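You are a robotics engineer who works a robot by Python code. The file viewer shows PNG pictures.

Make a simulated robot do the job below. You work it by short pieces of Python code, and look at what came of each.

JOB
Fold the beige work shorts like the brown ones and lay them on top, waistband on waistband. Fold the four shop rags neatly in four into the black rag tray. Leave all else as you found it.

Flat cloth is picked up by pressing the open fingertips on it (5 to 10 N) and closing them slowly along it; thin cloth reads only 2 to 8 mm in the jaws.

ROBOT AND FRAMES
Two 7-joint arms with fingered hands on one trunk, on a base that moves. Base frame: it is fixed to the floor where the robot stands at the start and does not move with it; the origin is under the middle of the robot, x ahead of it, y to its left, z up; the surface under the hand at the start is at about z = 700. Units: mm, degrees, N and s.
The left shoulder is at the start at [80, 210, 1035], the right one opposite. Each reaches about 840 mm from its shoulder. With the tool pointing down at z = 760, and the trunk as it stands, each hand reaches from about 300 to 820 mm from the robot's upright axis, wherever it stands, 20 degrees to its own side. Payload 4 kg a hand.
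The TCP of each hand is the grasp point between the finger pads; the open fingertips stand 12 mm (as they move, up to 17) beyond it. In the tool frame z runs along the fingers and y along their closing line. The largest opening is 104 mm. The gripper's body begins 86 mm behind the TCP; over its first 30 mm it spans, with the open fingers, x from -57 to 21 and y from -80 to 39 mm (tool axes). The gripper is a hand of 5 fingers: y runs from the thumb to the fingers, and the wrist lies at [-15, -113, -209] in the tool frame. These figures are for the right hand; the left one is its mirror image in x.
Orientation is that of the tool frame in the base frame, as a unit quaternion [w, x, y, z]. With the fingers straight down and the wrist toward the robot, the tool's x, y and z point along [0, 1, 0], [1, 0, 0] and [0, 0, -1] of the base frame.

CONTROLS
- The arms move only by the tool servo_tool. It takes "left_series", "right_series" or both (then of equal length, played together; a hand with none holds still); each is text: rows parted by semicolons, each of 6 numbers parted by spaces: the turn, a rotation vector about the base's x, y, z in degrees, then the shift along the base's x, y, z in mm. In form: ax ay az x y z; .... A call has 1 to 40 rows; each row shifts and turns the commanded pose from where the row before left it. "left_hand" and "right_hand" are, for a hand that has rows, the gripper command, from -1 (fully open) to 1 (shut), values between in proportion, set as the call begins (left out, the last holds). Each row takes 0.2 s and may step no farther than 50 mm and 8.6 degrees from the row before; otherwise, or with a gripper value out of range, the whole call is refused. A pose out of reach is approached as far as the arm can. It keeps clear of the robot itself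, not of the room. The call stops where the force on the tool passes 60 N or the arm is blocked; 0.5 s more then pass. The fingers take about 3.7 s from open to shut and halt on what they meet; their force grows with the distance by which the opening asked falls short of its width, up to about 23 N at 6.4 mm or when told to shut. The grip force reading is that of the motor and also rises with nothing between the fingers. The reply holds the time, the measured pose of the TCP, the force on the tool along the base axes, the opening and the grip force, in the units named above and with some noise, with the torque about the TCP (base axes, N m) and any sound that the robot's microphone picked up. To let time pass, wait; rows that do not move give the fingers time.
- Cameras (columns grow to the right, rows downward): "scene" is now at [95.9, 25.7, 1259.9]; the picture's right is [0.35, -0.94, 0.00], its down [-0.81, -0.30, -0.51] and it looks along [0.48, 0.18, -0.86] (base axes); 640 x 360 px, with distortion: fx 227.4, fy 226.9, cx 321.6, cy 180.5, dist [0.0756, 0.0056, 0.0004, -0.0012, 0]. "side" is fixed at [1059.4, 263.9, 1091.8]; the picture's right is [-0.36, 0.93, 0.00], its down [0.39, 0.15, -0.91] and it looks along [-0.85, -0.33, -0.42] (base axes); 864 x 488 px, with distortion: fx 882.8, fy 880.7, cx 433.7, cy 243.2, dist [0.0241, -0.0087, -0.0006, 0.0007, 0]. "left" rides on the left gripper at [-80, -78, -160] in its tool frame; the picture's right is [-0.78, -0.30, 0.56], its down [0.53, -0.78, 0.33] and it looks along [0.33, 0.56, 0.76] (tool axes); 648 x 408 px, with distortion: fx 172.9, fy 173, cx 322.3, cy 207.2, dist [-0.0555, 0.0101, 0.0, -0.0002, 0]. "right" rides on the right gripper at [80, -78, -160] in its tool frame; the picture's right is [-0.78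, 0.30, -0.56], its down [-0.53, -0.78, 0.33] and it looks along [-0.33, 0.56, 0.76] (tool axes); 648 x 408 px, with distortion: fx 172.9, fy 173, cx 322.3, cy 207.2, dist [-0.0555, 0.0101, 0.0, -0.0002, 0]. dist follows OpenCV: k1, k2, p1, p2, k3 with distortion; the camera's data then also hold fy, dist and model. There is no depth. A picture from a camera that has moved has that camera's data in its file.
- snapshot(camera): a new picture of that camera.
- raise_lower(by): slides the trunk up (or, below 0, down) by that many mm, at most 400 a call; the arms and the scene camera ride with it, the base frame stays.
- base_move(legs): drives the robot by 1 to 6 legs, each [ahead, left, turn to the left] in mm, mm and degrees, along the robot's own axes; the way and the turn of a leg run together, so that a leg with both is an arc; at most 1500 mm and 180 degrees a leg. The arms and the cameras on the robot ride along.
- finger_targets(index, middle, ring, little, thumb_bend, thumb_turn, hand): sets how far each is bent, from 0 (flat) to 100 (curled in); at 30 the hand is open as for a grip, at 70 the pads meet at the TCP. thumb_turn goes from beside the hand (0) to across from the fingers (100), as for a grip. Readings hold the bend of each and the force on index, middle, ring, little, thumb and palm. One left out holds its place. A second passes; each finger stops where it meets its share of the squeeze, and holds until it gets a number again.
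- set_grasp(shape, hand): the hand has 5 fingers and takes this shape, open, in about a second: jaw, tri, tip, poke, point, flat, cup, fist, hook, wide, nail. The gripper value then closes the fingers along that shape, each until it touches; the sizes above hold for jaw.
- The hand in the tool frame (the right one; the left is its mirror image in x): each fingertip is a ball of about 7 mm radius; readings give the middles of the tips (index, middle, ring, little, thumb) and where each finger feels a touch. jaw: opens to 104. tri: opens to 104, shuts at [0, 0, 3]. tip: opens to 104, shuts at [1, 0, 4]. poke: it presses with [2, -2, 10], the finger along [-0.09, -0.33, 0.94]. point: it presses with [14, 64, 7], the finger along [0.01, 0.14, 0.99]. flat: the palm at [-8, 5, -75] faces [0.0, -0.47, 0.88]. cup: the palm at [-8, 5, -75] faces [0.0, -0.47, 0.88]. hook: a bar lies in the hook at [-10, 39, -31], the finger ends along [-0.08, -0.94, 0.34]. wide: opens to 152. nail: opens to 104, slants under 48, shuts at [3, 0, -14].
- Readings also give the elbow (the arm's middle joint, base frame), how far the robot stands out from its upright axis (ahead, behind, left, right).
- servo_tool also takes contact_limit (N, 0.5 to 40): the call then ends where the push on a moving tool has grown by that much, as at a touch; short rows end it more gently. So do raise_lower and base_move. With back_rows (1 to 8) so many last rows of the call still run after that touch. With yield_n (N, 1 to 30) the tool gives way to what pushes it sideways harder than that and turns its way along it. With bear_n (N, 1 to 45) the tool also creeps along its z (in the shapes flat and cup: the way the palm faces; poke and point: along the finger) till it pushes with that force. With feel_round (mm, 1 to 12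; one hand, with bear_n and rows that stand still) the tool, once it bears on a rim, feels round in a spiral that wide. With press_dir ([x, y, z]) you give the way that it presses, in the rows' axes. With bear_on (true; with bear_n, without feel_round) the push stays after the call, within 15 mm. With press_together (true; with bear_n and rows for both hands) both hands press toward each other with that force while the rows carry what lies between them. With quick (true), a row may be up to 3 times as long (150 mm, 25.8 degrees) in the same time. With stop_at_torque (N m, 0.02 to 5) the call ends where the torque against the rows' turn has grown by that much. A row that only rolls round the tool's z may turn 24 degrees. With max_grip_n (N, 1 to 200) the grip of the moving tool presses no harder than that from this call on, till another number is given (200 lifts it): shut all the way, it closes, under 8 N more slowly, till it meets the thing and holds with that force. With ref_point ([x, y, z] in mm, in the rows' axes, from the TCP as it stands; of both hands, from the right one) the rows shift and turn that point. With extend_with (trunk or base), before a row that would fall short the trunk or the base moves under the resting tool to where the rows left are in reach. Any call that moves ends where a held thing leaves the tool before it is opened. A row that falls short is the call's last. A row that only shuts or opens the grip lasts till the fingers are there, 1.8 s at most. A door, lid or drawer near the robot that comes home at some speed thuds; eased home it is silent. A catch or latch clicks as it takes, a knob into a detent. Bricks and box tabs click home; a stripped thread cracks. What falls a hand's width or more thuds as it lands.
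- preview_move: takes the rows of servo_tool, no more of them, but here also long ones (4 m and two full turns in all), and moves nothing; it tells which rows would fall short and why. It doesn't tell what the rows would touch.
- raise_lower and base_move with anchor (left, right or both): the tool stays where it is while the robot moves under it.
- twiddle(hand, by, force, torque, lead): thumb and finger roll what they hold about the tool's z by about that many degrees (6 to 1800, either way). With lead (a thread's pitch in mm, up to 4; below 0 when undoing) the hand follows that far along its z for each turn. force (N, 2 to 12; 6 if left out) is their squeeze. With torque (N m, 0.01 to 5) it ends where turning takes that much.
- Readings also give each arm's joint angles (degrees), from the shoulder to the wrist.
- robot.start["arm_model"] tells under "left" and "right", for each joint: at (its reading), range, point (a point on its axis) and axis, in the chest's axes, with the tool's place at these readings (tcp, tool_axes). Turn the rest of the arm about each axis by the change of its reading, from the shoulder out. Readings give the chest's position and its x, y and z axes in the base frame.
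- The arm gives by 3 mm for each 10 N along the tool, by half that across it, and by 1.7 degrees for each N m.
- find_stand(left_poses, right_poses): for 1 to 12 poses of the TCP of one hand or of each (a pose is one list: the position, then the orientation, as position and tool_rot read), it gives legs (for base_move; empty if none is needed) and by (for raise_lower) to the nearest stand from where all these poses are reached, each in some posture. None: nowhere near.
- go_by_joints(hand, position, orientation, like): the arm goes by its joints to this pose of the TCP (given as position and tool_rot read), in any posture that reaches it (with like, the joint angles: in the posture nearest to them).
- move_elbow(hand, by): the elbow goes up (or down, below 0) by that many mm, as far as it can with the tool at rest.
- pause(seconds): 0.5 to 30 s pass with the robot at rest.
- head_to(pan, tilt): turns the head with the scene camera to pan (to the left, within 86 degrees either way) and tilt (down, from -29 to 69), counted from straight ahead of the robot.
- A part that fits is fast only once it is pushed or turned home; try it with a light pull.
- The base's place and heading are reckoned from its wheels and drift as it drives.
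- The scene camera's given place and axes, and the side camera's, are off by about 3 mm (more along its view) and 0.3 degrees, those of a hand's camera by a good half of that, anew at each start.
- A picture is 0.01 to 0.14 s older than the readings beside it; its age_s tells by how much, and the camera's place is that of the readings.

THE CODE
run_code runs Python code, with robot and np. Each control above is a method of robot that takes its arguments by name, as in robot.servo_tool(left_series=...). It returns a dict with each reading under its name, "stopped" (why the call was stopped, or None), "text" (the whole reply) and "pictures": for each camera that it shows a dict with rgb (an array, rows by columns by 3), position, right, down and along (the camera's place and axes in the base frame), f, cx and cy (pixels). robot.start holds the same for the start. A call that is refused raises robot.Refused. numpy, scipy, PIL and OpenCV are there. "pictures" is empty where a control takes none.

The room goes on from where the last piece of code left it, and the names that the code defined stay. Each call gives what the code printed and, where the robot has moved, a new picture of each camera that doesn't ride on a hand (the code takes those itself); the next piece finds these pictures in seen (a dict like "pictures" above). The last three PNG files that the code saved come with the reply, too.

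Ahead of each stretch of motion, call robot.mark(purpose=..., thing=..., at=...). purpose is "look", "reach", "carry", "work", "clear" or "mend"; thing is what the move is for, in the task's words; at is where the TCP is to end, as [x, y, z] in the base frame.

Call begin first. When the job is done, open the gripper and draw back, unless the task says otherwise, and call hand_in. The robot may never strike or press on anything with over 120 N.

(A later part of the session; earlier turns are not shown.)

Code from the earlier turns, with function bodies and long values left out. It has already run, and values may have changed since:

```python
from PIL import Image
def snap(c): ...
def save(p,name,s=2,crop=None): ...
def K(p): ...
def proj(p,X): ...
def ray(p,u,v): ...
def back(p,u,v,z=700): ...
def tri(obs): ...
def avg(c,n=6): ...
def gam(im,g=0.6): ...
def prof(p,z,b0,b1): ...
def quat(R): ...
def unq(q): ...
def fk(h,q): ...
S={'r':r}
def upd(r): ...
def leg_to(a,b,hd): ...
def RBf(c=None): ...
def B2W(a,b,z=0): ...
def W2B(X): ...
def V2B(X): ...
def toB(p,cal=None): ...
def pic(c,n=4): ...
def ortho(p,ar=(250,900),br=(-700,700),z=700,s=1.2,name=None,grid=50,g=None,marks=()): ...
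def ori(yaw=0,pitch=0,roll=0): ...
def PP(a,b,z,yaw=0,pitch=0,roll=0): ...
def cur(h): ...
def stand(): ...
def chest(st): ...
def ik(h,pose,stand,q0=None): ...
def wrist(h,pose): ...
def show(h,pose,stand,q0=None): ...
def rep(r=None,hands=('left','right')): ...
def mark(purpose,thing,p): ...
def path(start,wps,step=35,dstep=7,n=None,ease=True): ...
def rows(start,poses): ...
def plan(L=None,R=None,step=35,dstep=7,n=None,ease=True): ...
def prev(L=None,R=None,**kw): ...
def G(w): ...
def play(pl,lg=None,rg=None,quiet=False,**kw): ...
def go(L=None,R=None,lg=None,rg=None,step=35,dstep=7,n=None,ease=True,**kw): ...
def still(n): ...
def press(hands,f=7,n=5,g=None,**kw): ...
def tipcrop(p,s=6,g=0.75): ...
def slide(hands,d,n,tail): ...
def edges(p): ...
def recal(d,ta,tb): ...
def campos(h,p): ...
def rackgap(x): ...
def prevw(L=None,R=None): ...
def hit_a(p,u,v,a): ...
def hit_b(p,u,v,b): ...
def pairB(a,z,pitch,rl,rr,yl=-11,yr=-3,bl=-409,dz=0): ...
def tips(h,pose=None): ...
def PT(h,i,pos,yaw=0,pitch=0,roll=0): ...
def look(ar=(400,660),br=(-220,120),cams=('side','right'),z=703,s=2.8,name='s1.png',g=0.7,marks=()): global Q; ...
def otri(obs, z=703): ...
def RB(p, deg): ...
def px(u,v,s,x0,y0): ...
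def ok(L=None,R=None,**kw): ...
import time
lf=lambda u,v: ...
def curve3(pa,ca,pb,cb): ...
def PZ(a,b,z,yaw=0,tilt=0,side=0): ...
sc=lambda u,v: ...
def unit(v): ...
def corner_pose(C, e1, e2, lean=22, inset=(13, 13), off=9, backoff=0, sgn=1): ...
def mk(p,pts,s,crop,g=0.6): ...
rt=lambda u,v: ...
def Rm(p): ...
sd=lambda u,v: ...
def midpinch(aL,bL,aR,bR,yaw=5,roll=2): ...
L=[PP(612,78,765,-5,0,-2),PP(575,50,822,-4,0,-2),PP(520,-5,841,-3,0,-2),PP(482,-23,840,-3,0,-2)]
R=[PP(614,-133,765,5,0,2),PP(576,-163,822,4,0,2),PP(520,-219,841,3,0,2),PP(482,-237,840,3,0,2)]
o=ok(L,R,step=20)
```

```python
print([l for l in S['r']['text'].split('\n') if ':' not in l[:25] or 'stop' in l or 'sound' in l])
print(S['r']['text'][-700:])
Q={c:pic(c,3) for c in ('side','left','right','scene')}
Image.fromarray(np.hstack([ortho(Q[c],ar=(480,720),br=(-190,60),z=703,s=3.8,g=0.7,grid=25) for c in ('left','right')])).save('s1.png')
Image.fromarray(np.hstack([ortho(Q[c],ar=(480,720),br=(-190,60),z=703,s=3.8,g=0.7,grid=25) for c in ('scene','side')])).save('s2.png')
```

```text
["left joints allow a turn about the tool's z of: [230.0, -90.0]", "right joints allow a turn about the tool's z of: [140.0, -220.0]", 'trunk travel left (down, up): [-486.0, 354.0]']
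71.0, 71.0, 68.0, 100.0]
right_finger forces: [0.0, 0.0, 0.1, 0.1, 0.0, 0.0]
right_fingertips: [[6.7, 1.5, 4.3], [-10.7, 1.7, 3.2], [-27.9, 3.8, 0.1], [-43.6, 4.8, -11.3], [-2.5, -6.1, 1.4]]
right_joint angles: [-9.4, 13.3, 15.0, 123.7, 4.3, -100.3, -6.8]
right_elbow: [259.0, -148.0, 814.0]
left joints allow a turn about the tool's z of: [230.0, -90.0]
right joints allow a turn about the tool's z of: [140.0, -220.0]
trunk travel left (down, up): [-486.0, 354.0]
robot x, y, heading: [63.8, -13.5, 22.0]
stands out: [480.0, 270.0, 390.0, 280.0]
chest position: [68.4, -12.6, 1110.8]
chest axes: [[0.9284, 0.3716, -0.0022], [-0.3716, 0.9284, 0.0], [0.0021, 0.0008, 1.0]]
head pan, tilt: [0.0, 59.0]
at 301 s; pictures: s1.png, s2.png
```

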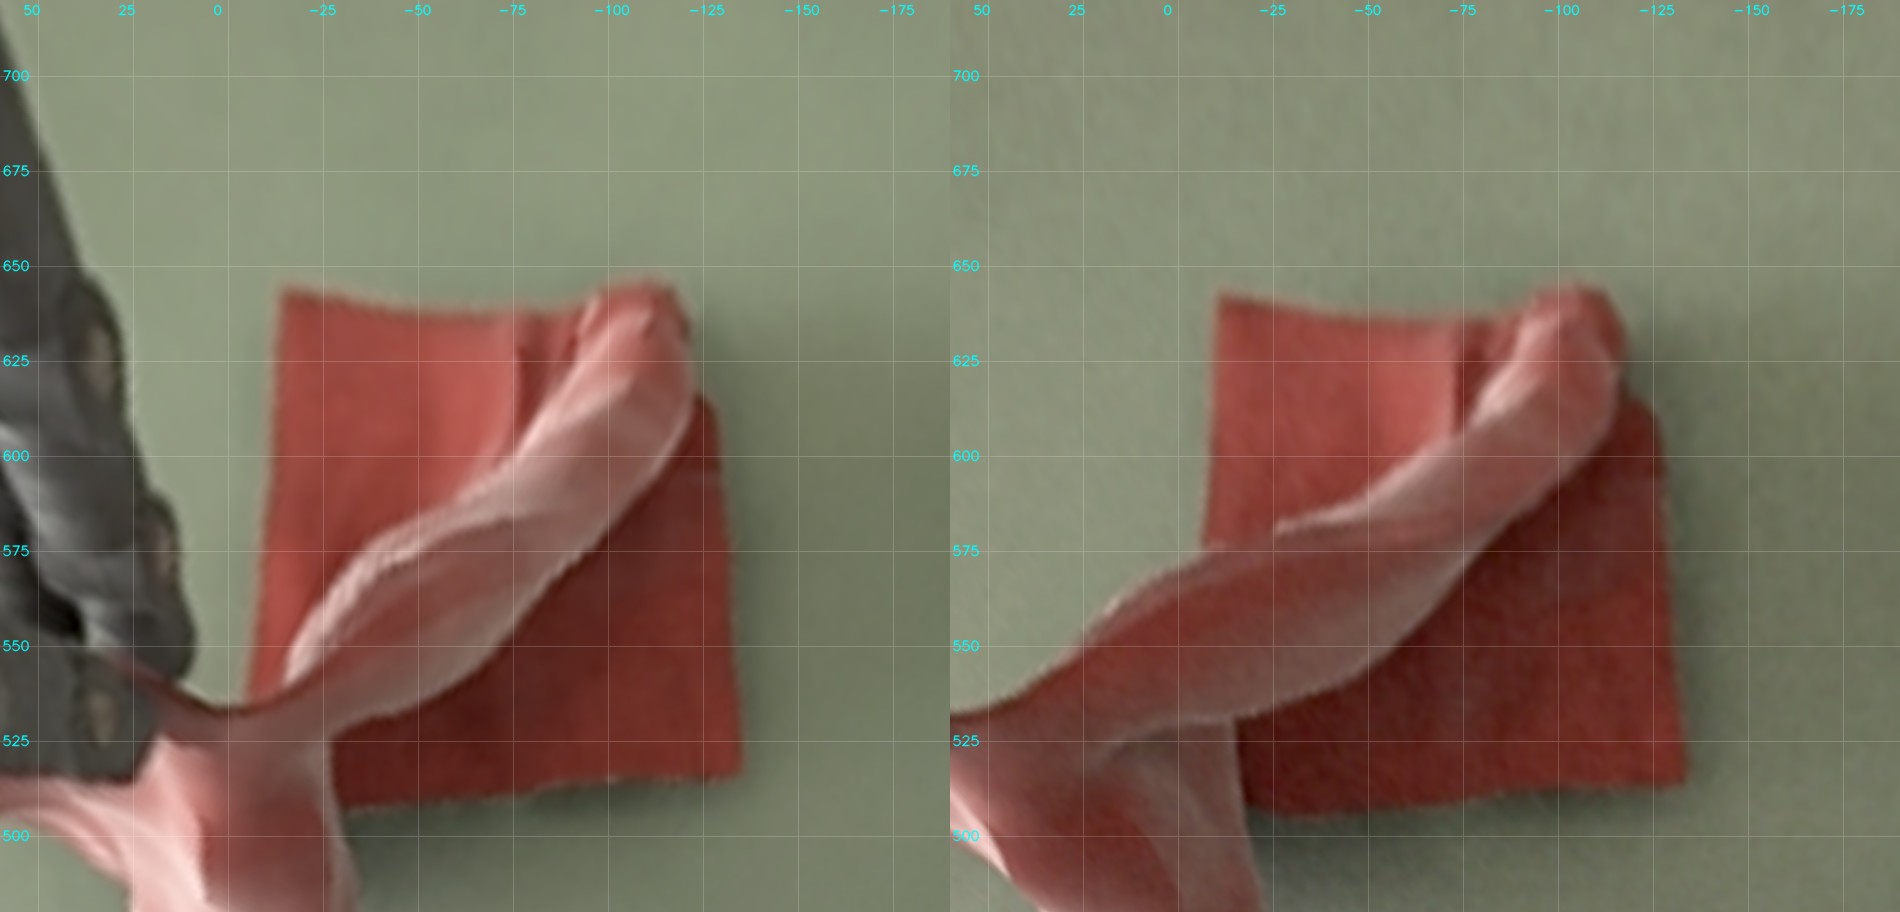

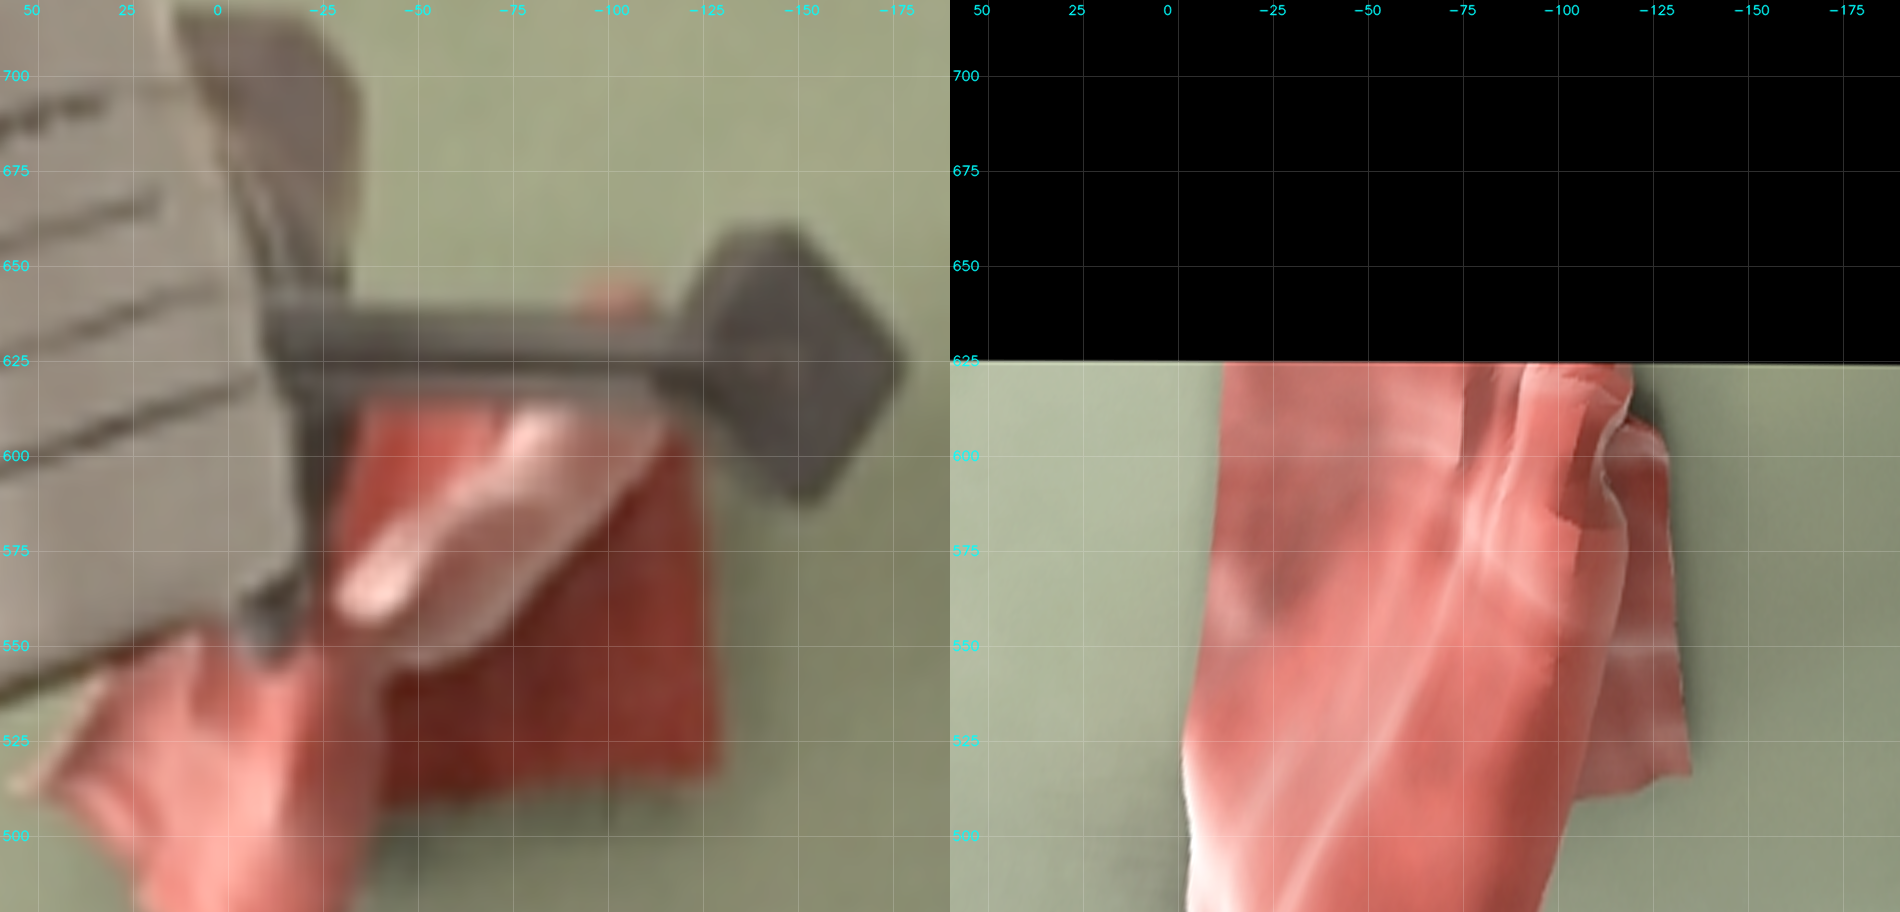

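```python
def pose2(h,pi,pt,z,roll_t=0):
    # pose and opening that put the index tip over pi and the thumb tip over pt (plan view)
    pi=np.array(pi,float);pt=np.array(pt,float);d=pi-pt;Ld=np.linalg.norm(d);sx=6 if h=='right' else -6
    span=np.sqrt(Ld**2-36);yaw=np.degrees(np.arctan2(d[1],d[0])-np.arctan2(sx,span))
    y=np.array([np.cos(np.radians(yaw)),np.sin(np.radians(yaw))]);c=pt+y*span/2
    return PZ(c[0],c[1],z,yaw,0,roll_t),span-14,yaw
Pr,w,yw=pose2('right',(626,-78),(582,-122),714.5);print(Pr[0],w,yw)
H=(Pr[0]+[0,0,32],Pr[1])
R=[PP(550,-170,800,25),H]
o=ok(R=R,step=22);print(o)
if o[0]:
    mark('mend','red rag: pinch the slipped end of the fold again',Pr[0])
    go(R=R,rg=G(w+2),step=22)
    Q={c:pic(c,3) for c in ('side','left','right')}
    t=tips('right');print(t)
    Image.fromarray(np.hstack([ortho(Q[c],ar=(480,720),br=(-190,60),z=703,s=3.8,g=0.7,grid=25,marks=[t[0],t[1],t[4]]) for c in ('left','right')])).save('s1.png')
    save(gam(Q['side']['rgb'],0.7),'s2.png',s=4,crop=(340,250,700,488))
```

```text
[ 605.9 -102.3  714.5] 47.93545026880808 39.46673472583364
(True, 'every row is in reach')
t 304.0 stopped None stand [  48.5  -34.1   -0.2 1110.8] clock 05 17:00
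  right [ 605.8 -102.6  746.2] F [-0.9 -0.2  0.7] w 50.2 gf 0.2 ff [0.0, 0.0, 0.0, 0.0, 0.1, 0.0] elb [ 251. -215.  838.] q [-14.  29.   7.  81.  16. -78. -32.]
[[ 627.4  -77.6  741.8]
 [ 637.   -90.1  742.4]
 [ 648.9 -104.2  746.8]
 [ 660.  -113.   758. ]
 [ 580.6 -123.2  743.5]]
at 304 s; pictures: scene, side, s1.png, s2.png
```

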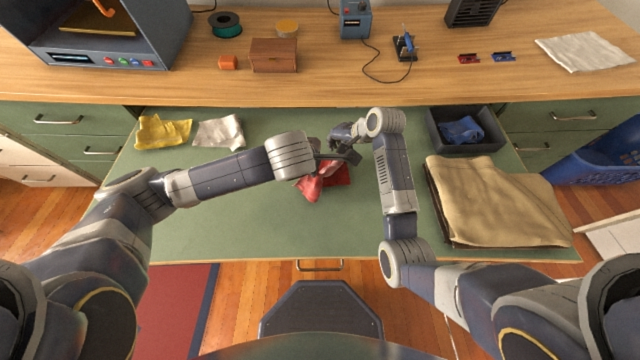

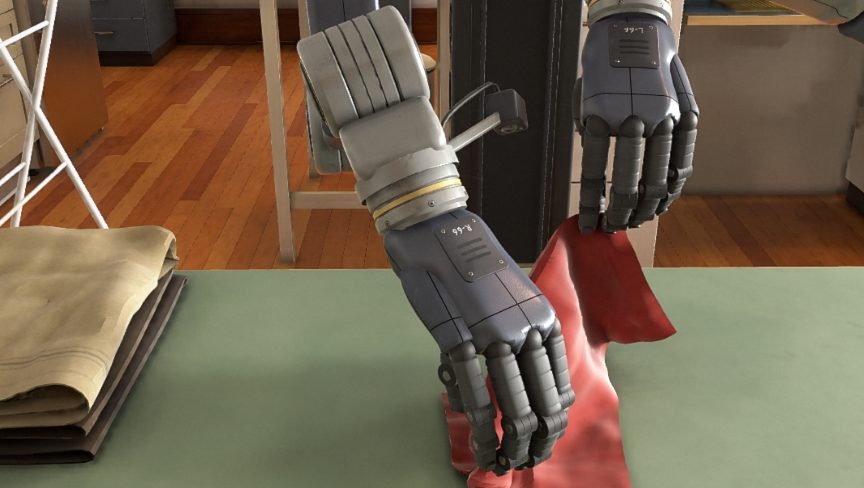

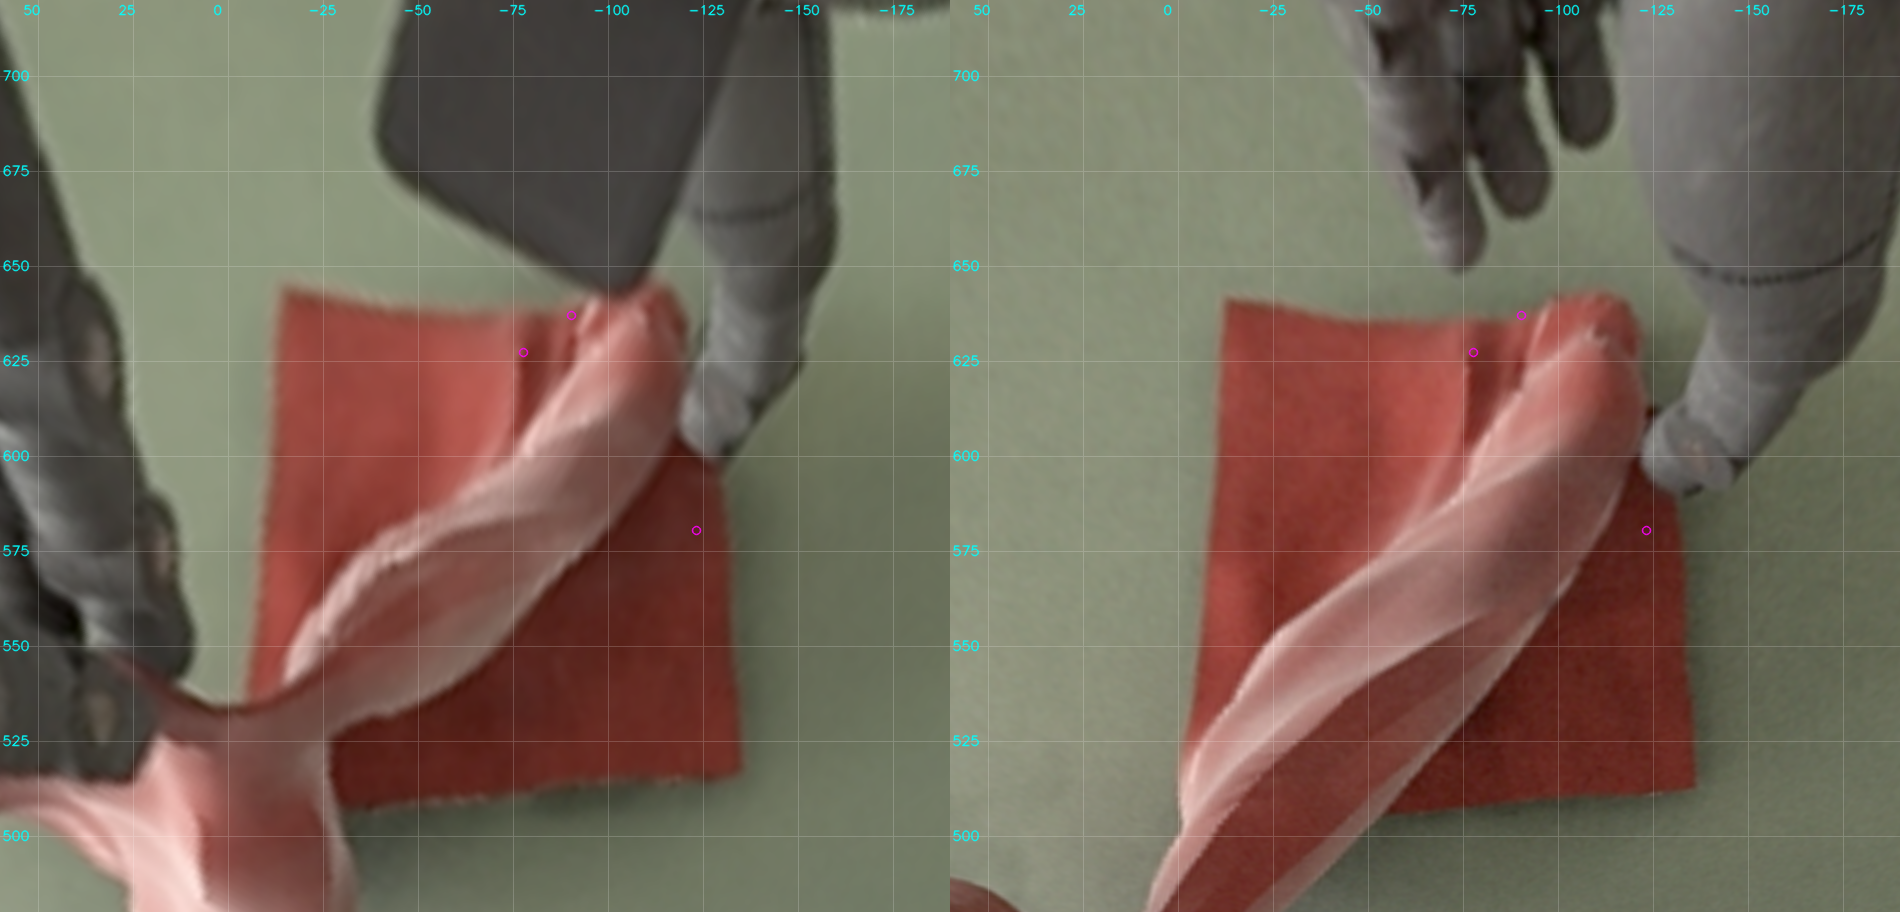

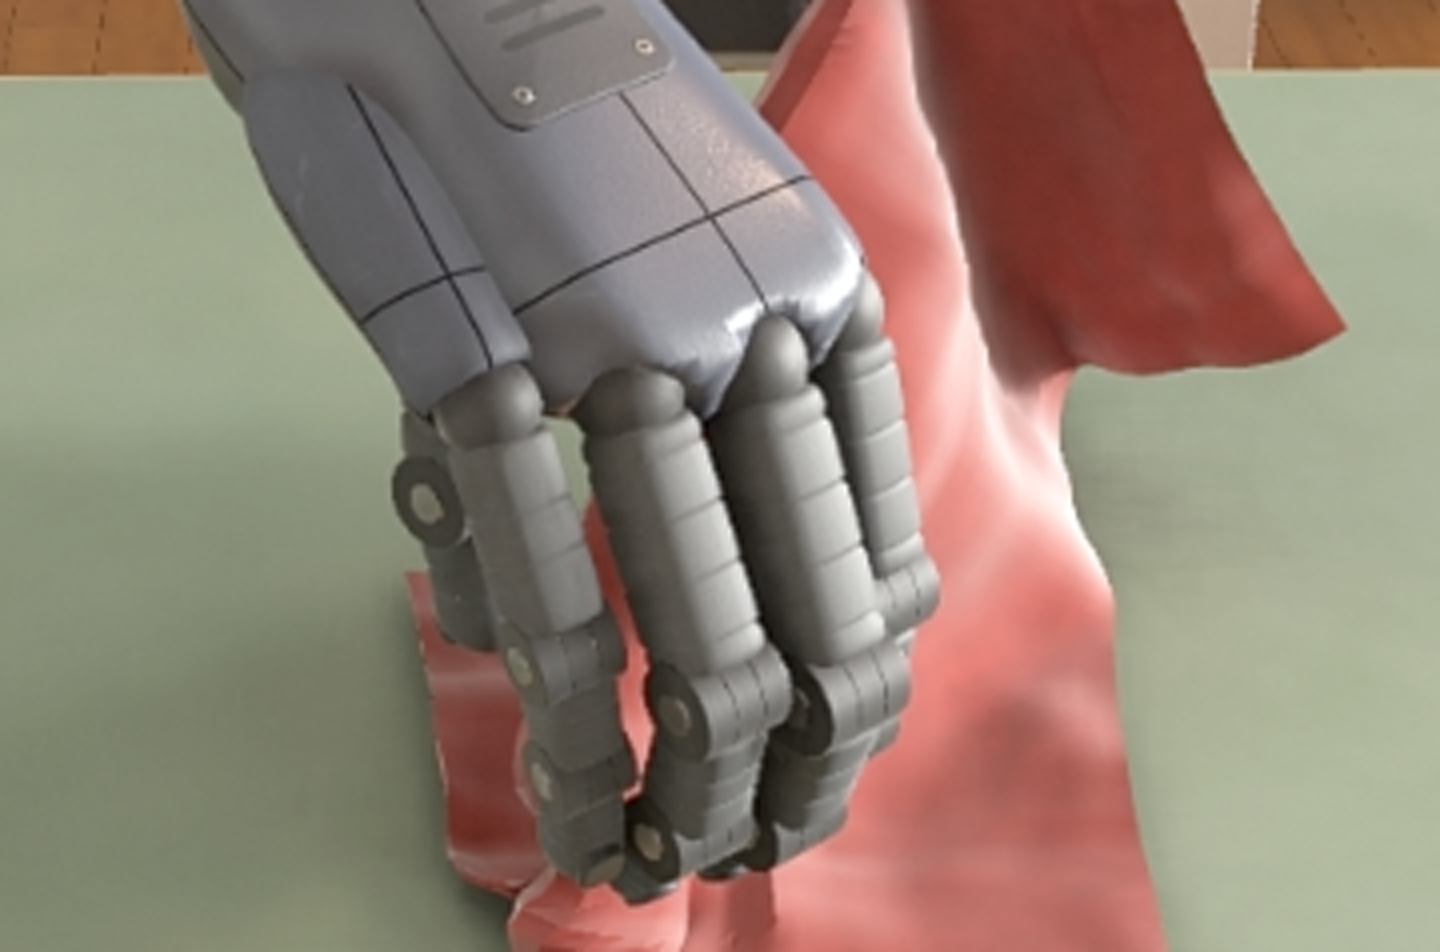

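```python
Pr,w,yw=pose2('right',(624,-74),(576,-123),715);print(Pr[0],w,yw)
go(R=[Pr],rg=G(w),n=5)
press(['right'],8,3)
print(tips('right'))
press(['right'],8,3,g=1)
Q={c:pic(c,3) for c in ('side','left','right')}
Image.fromarray(np.hstack([ortho(Q[c],ar=(480,720),br=(-190,60),z=703,s=3.8,g=0.7,grid=25) for c in ('left','right')])).save('s1.png')
save(gam(Q['side']['rgb'],0.7),'s2.png',s=4,crop=(340,250,700,488))
```

```text
[ 602.  -100.8  715. ] 54.330081223426035 40.57243996916132
t 305.3 stopped None stand [  48.5  -34.1   -0.2 1110.8] clock 05 17:00
  right [ 601.8 -101.2  715.3] F [ 0.2 -0.8  0.9] w 53.7 gf 0.0 ff [0.1, 0.1, 0.0, 0.0, 0.0, 0.1] elb [ 238. -218.  832.] q [-14.  26.   6.  79.  17. -73. -35.]
t 306.4 stopped None stand [  48.5  -34.1   -0.2 1110.9] clock 05 17:00
  right [ 602.2 -100.3  712.6] F [-0.9 -0.8  9.3] w 54.0 gf 0.2 ff [0.0, 0.0, 0.0, 0.0, 0.0, 0.1] elb [ 237. -218.  832.] q [-14.  26.   6.  78.  18. -72. -35.]
[[ 623.5  -74.1  708.2]
 [ 635.1  -86.3  707.8]
 [ 647.1  -99.2  712.9]
 [ 658.8 -108.9  724.9]
 [ 574.9 -124.1  709.4]]
t 309.7 stopped None stand [  48.6  -34.2   -0.2 1110.8] clock 05 17:00
  right [ 602.5 -100.9  712.8] F [ 0.5 -1.9  6.7] w 0.0 gf 22.9 ff [0.0, 0.0, 0.1, 0.0, 0.0, 0.0] elb [ 237. -218.  832.] q [-14.  26.   7.  78.  18. -72. -35.]
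at 310 s; pictures: scene, side, s1.png, s2.png
```

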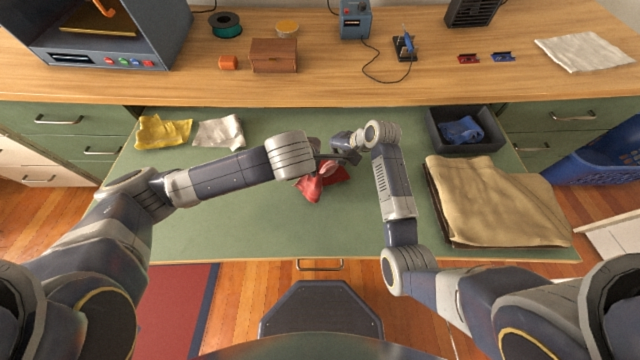

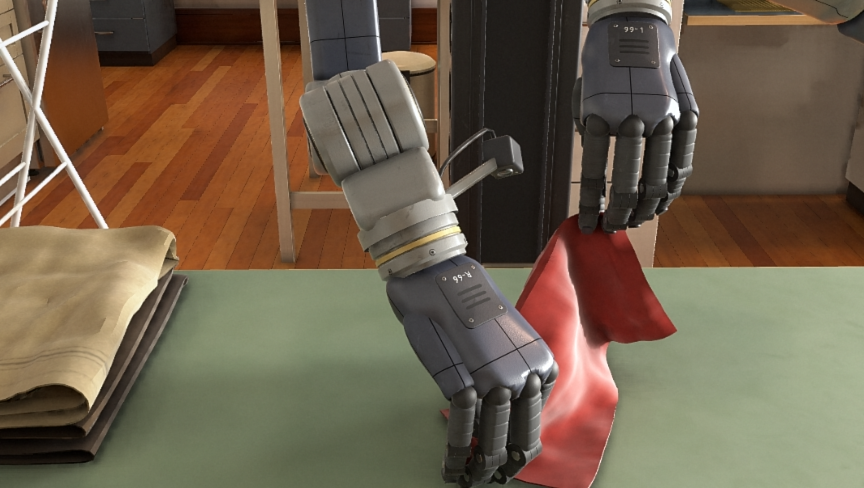

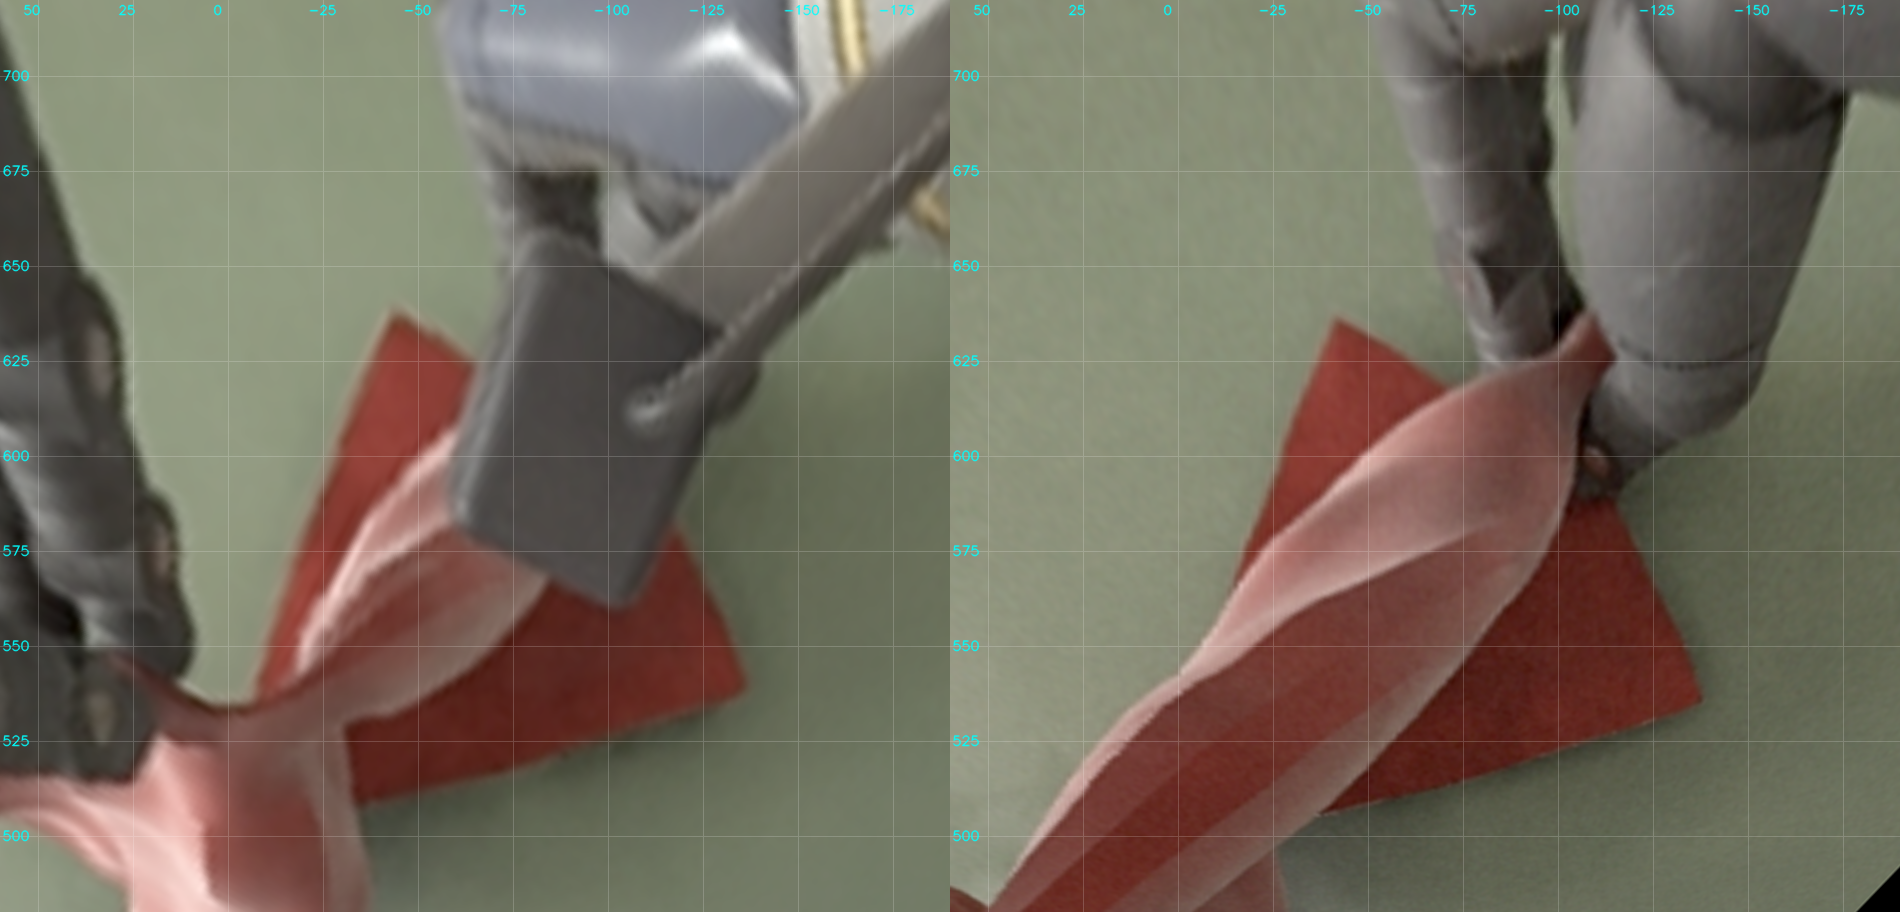

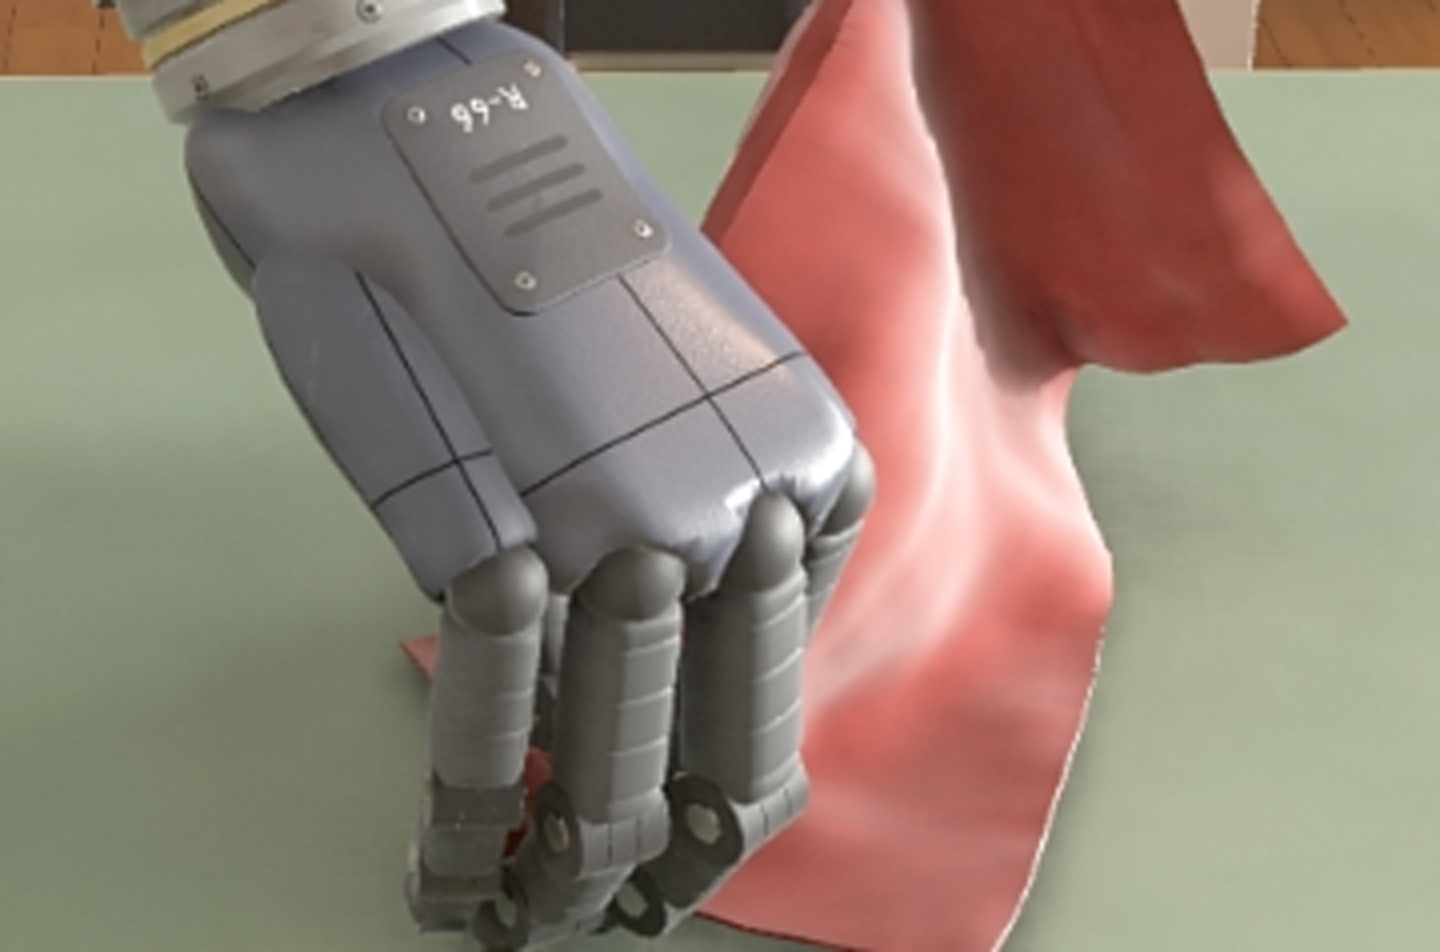

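```python
R=[PP(592,-118,745,34,0,0),PP(545,-190,790,16,0,1),PP(484,-233,802,4,0,2)]
o=ok(R=R,step=16);print(o)
if o[0]:
    mark('work','red rag: fold in half',(585,-233,718))
    go(R=R,step=16)
    time.sleep(0.8)
    Q={c:pic(c,2) for c in ('side','left','right','scene')}
    save(gam(Q['side']['rgb'],0.7),'s1.png',s=3,crop=(200,100,800,488))
    Image.fromarray(np.hstack([gam(Q['left']['rgb'],0.7)[60:320,250:560],gam(Q['right']['rgb'],0.7)[60:320,90:400]])).resize((1860,780)).save('s2.png')
```

```text
(True, 'every row is in reach')
t 313.3 stopped None stand [  48.5  -34.1   -0.2 1110.8] clock 05 17:01
  right [ 483.1 -233.2  798.5] F [0.1 3.3 1.1] w 0.0 gf 23.1 ff [0.0, 0.0, 0.1, 0.0, 0.0, 0.0] elb [ 143. -239.  811.] q [ -9.   7.  14. 121.   6. -91.  -7.]
at 314 s; pictures: scene, side, s1.png, s2.png
```

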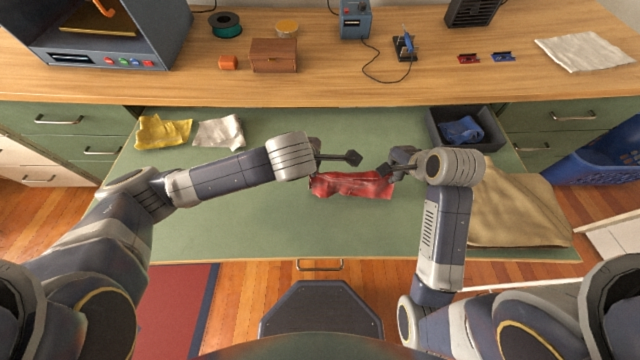

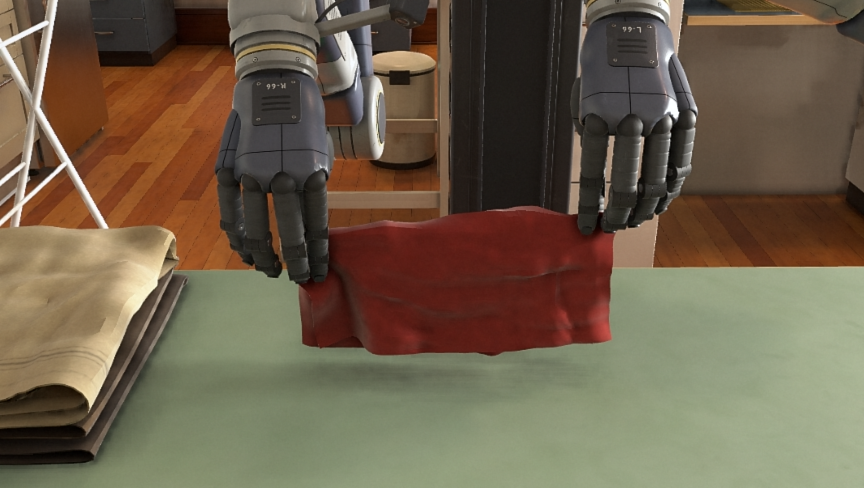

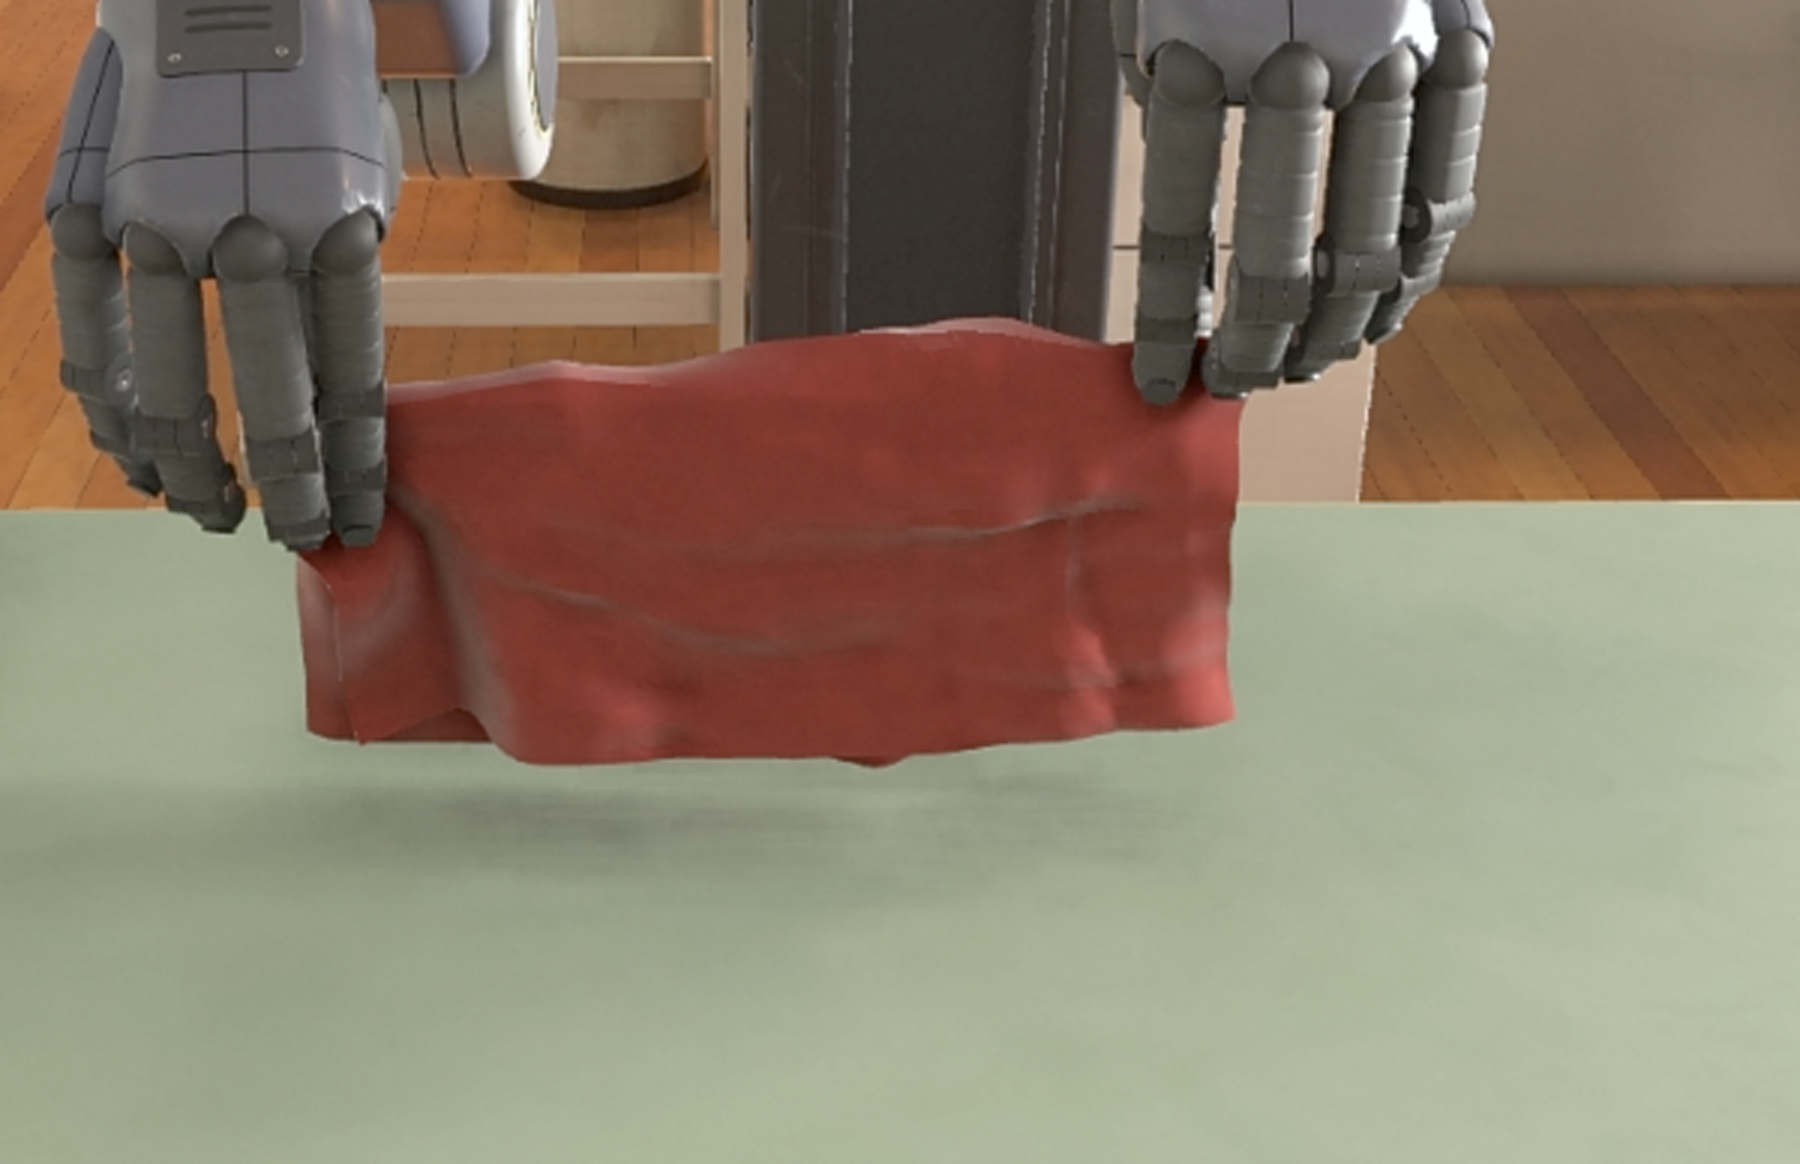

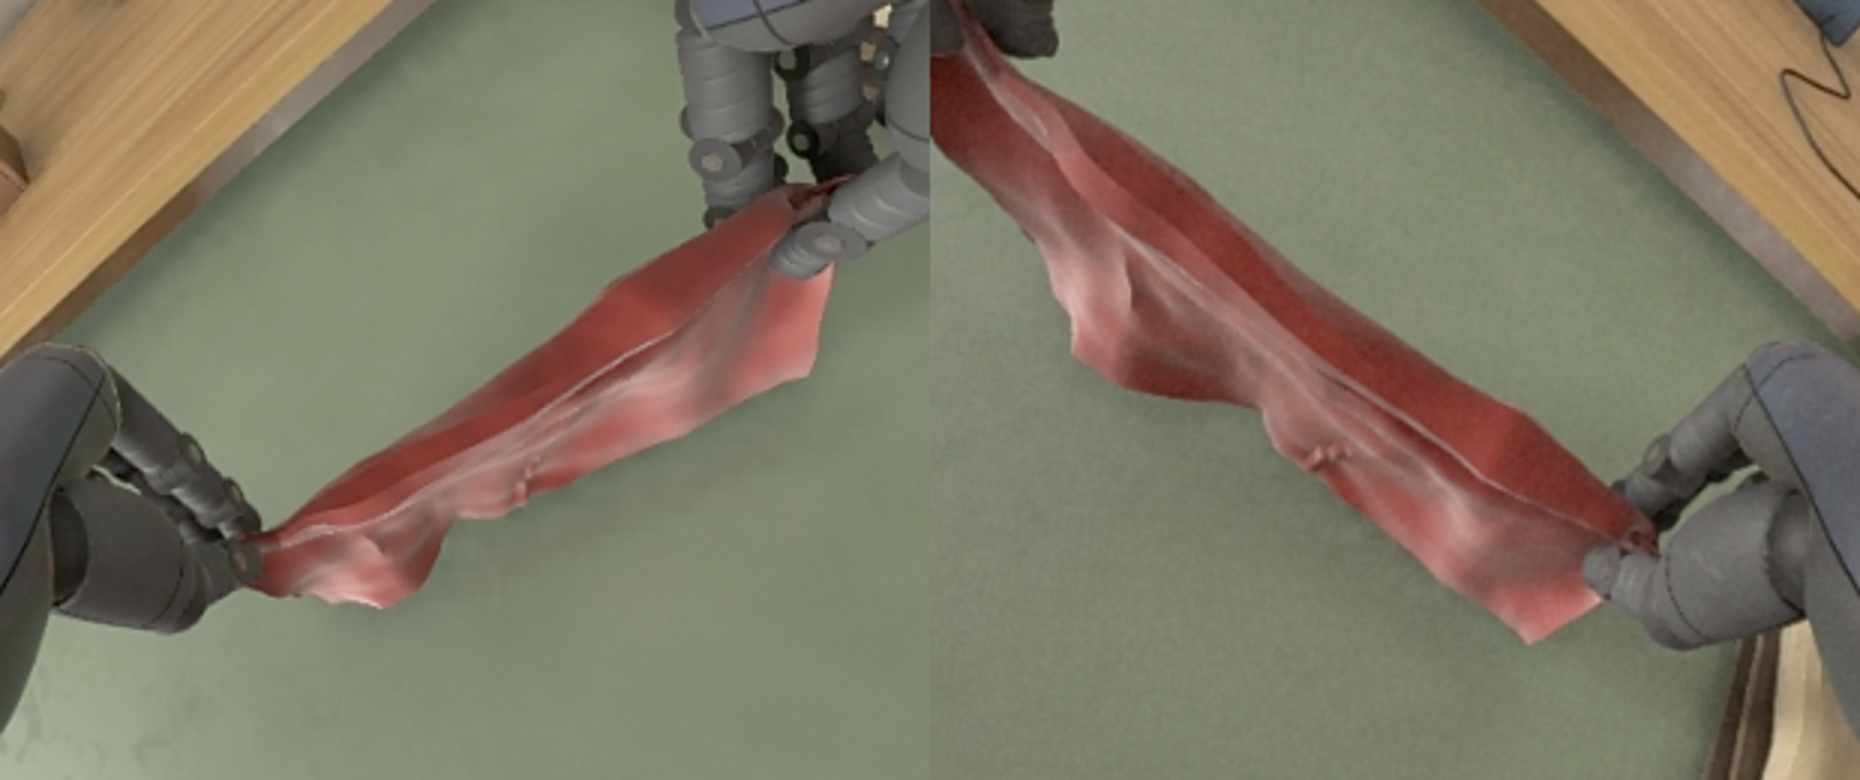

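```python
L=[PP(498,-23,812,-3,-2,-2),PP(560,-23,757,-3,-9,-2),PP(605,-23,726,-3,-14,-2),PP(624,-23,718,-3,-15,-2)]
R=[PP(498,-231,776,4,-3,2),PP(541,-231,742,4,-14,2),PP(571,-231,724,4,-22,2),PP(588,-231,719,4,-24,2)]
o=ok(L,R,step=14);print(o)
if o[0]:
    go(L=L,R=R,step=14)
    look(ar=(450,720),br=(-290,40),cams=('left','right'),s=2.9,z=705)
    Q['side']=pic('side');save(gam(Q['side']['rgb'],0.7),'s2.png',s=3,crop=(200,250,800,488))
```

```text
(True, 'every row is in reach')
t 317.8 stopped None stand [  48.5  -34.1   -0.2 1110.5] clock 05 17:02
  left [624.2 -23.  718. ] F [-1.8 -2.6  1.6] w 0.0 gf 22.4 ff [0.0, 0.0, 0.1, 0.0, 0.0, 0.1] elb [379. 240. 951.] q [ 11.  59. -75.  62.  41. -70.  49.]
  right [ 588.8 -230.7  718.9] F [-2.8  1.1  0.5] w 0.0 gf 22.9 ff [0.1, 0.1, 0.0, 0.1, 0.0, 0.0] elb [ 287. -228.  856.] q [ -5.  36.  12.  71.  -1. -93.  -9.]
at 318 s; pictures: scene, side, s1.png, s2.png
```

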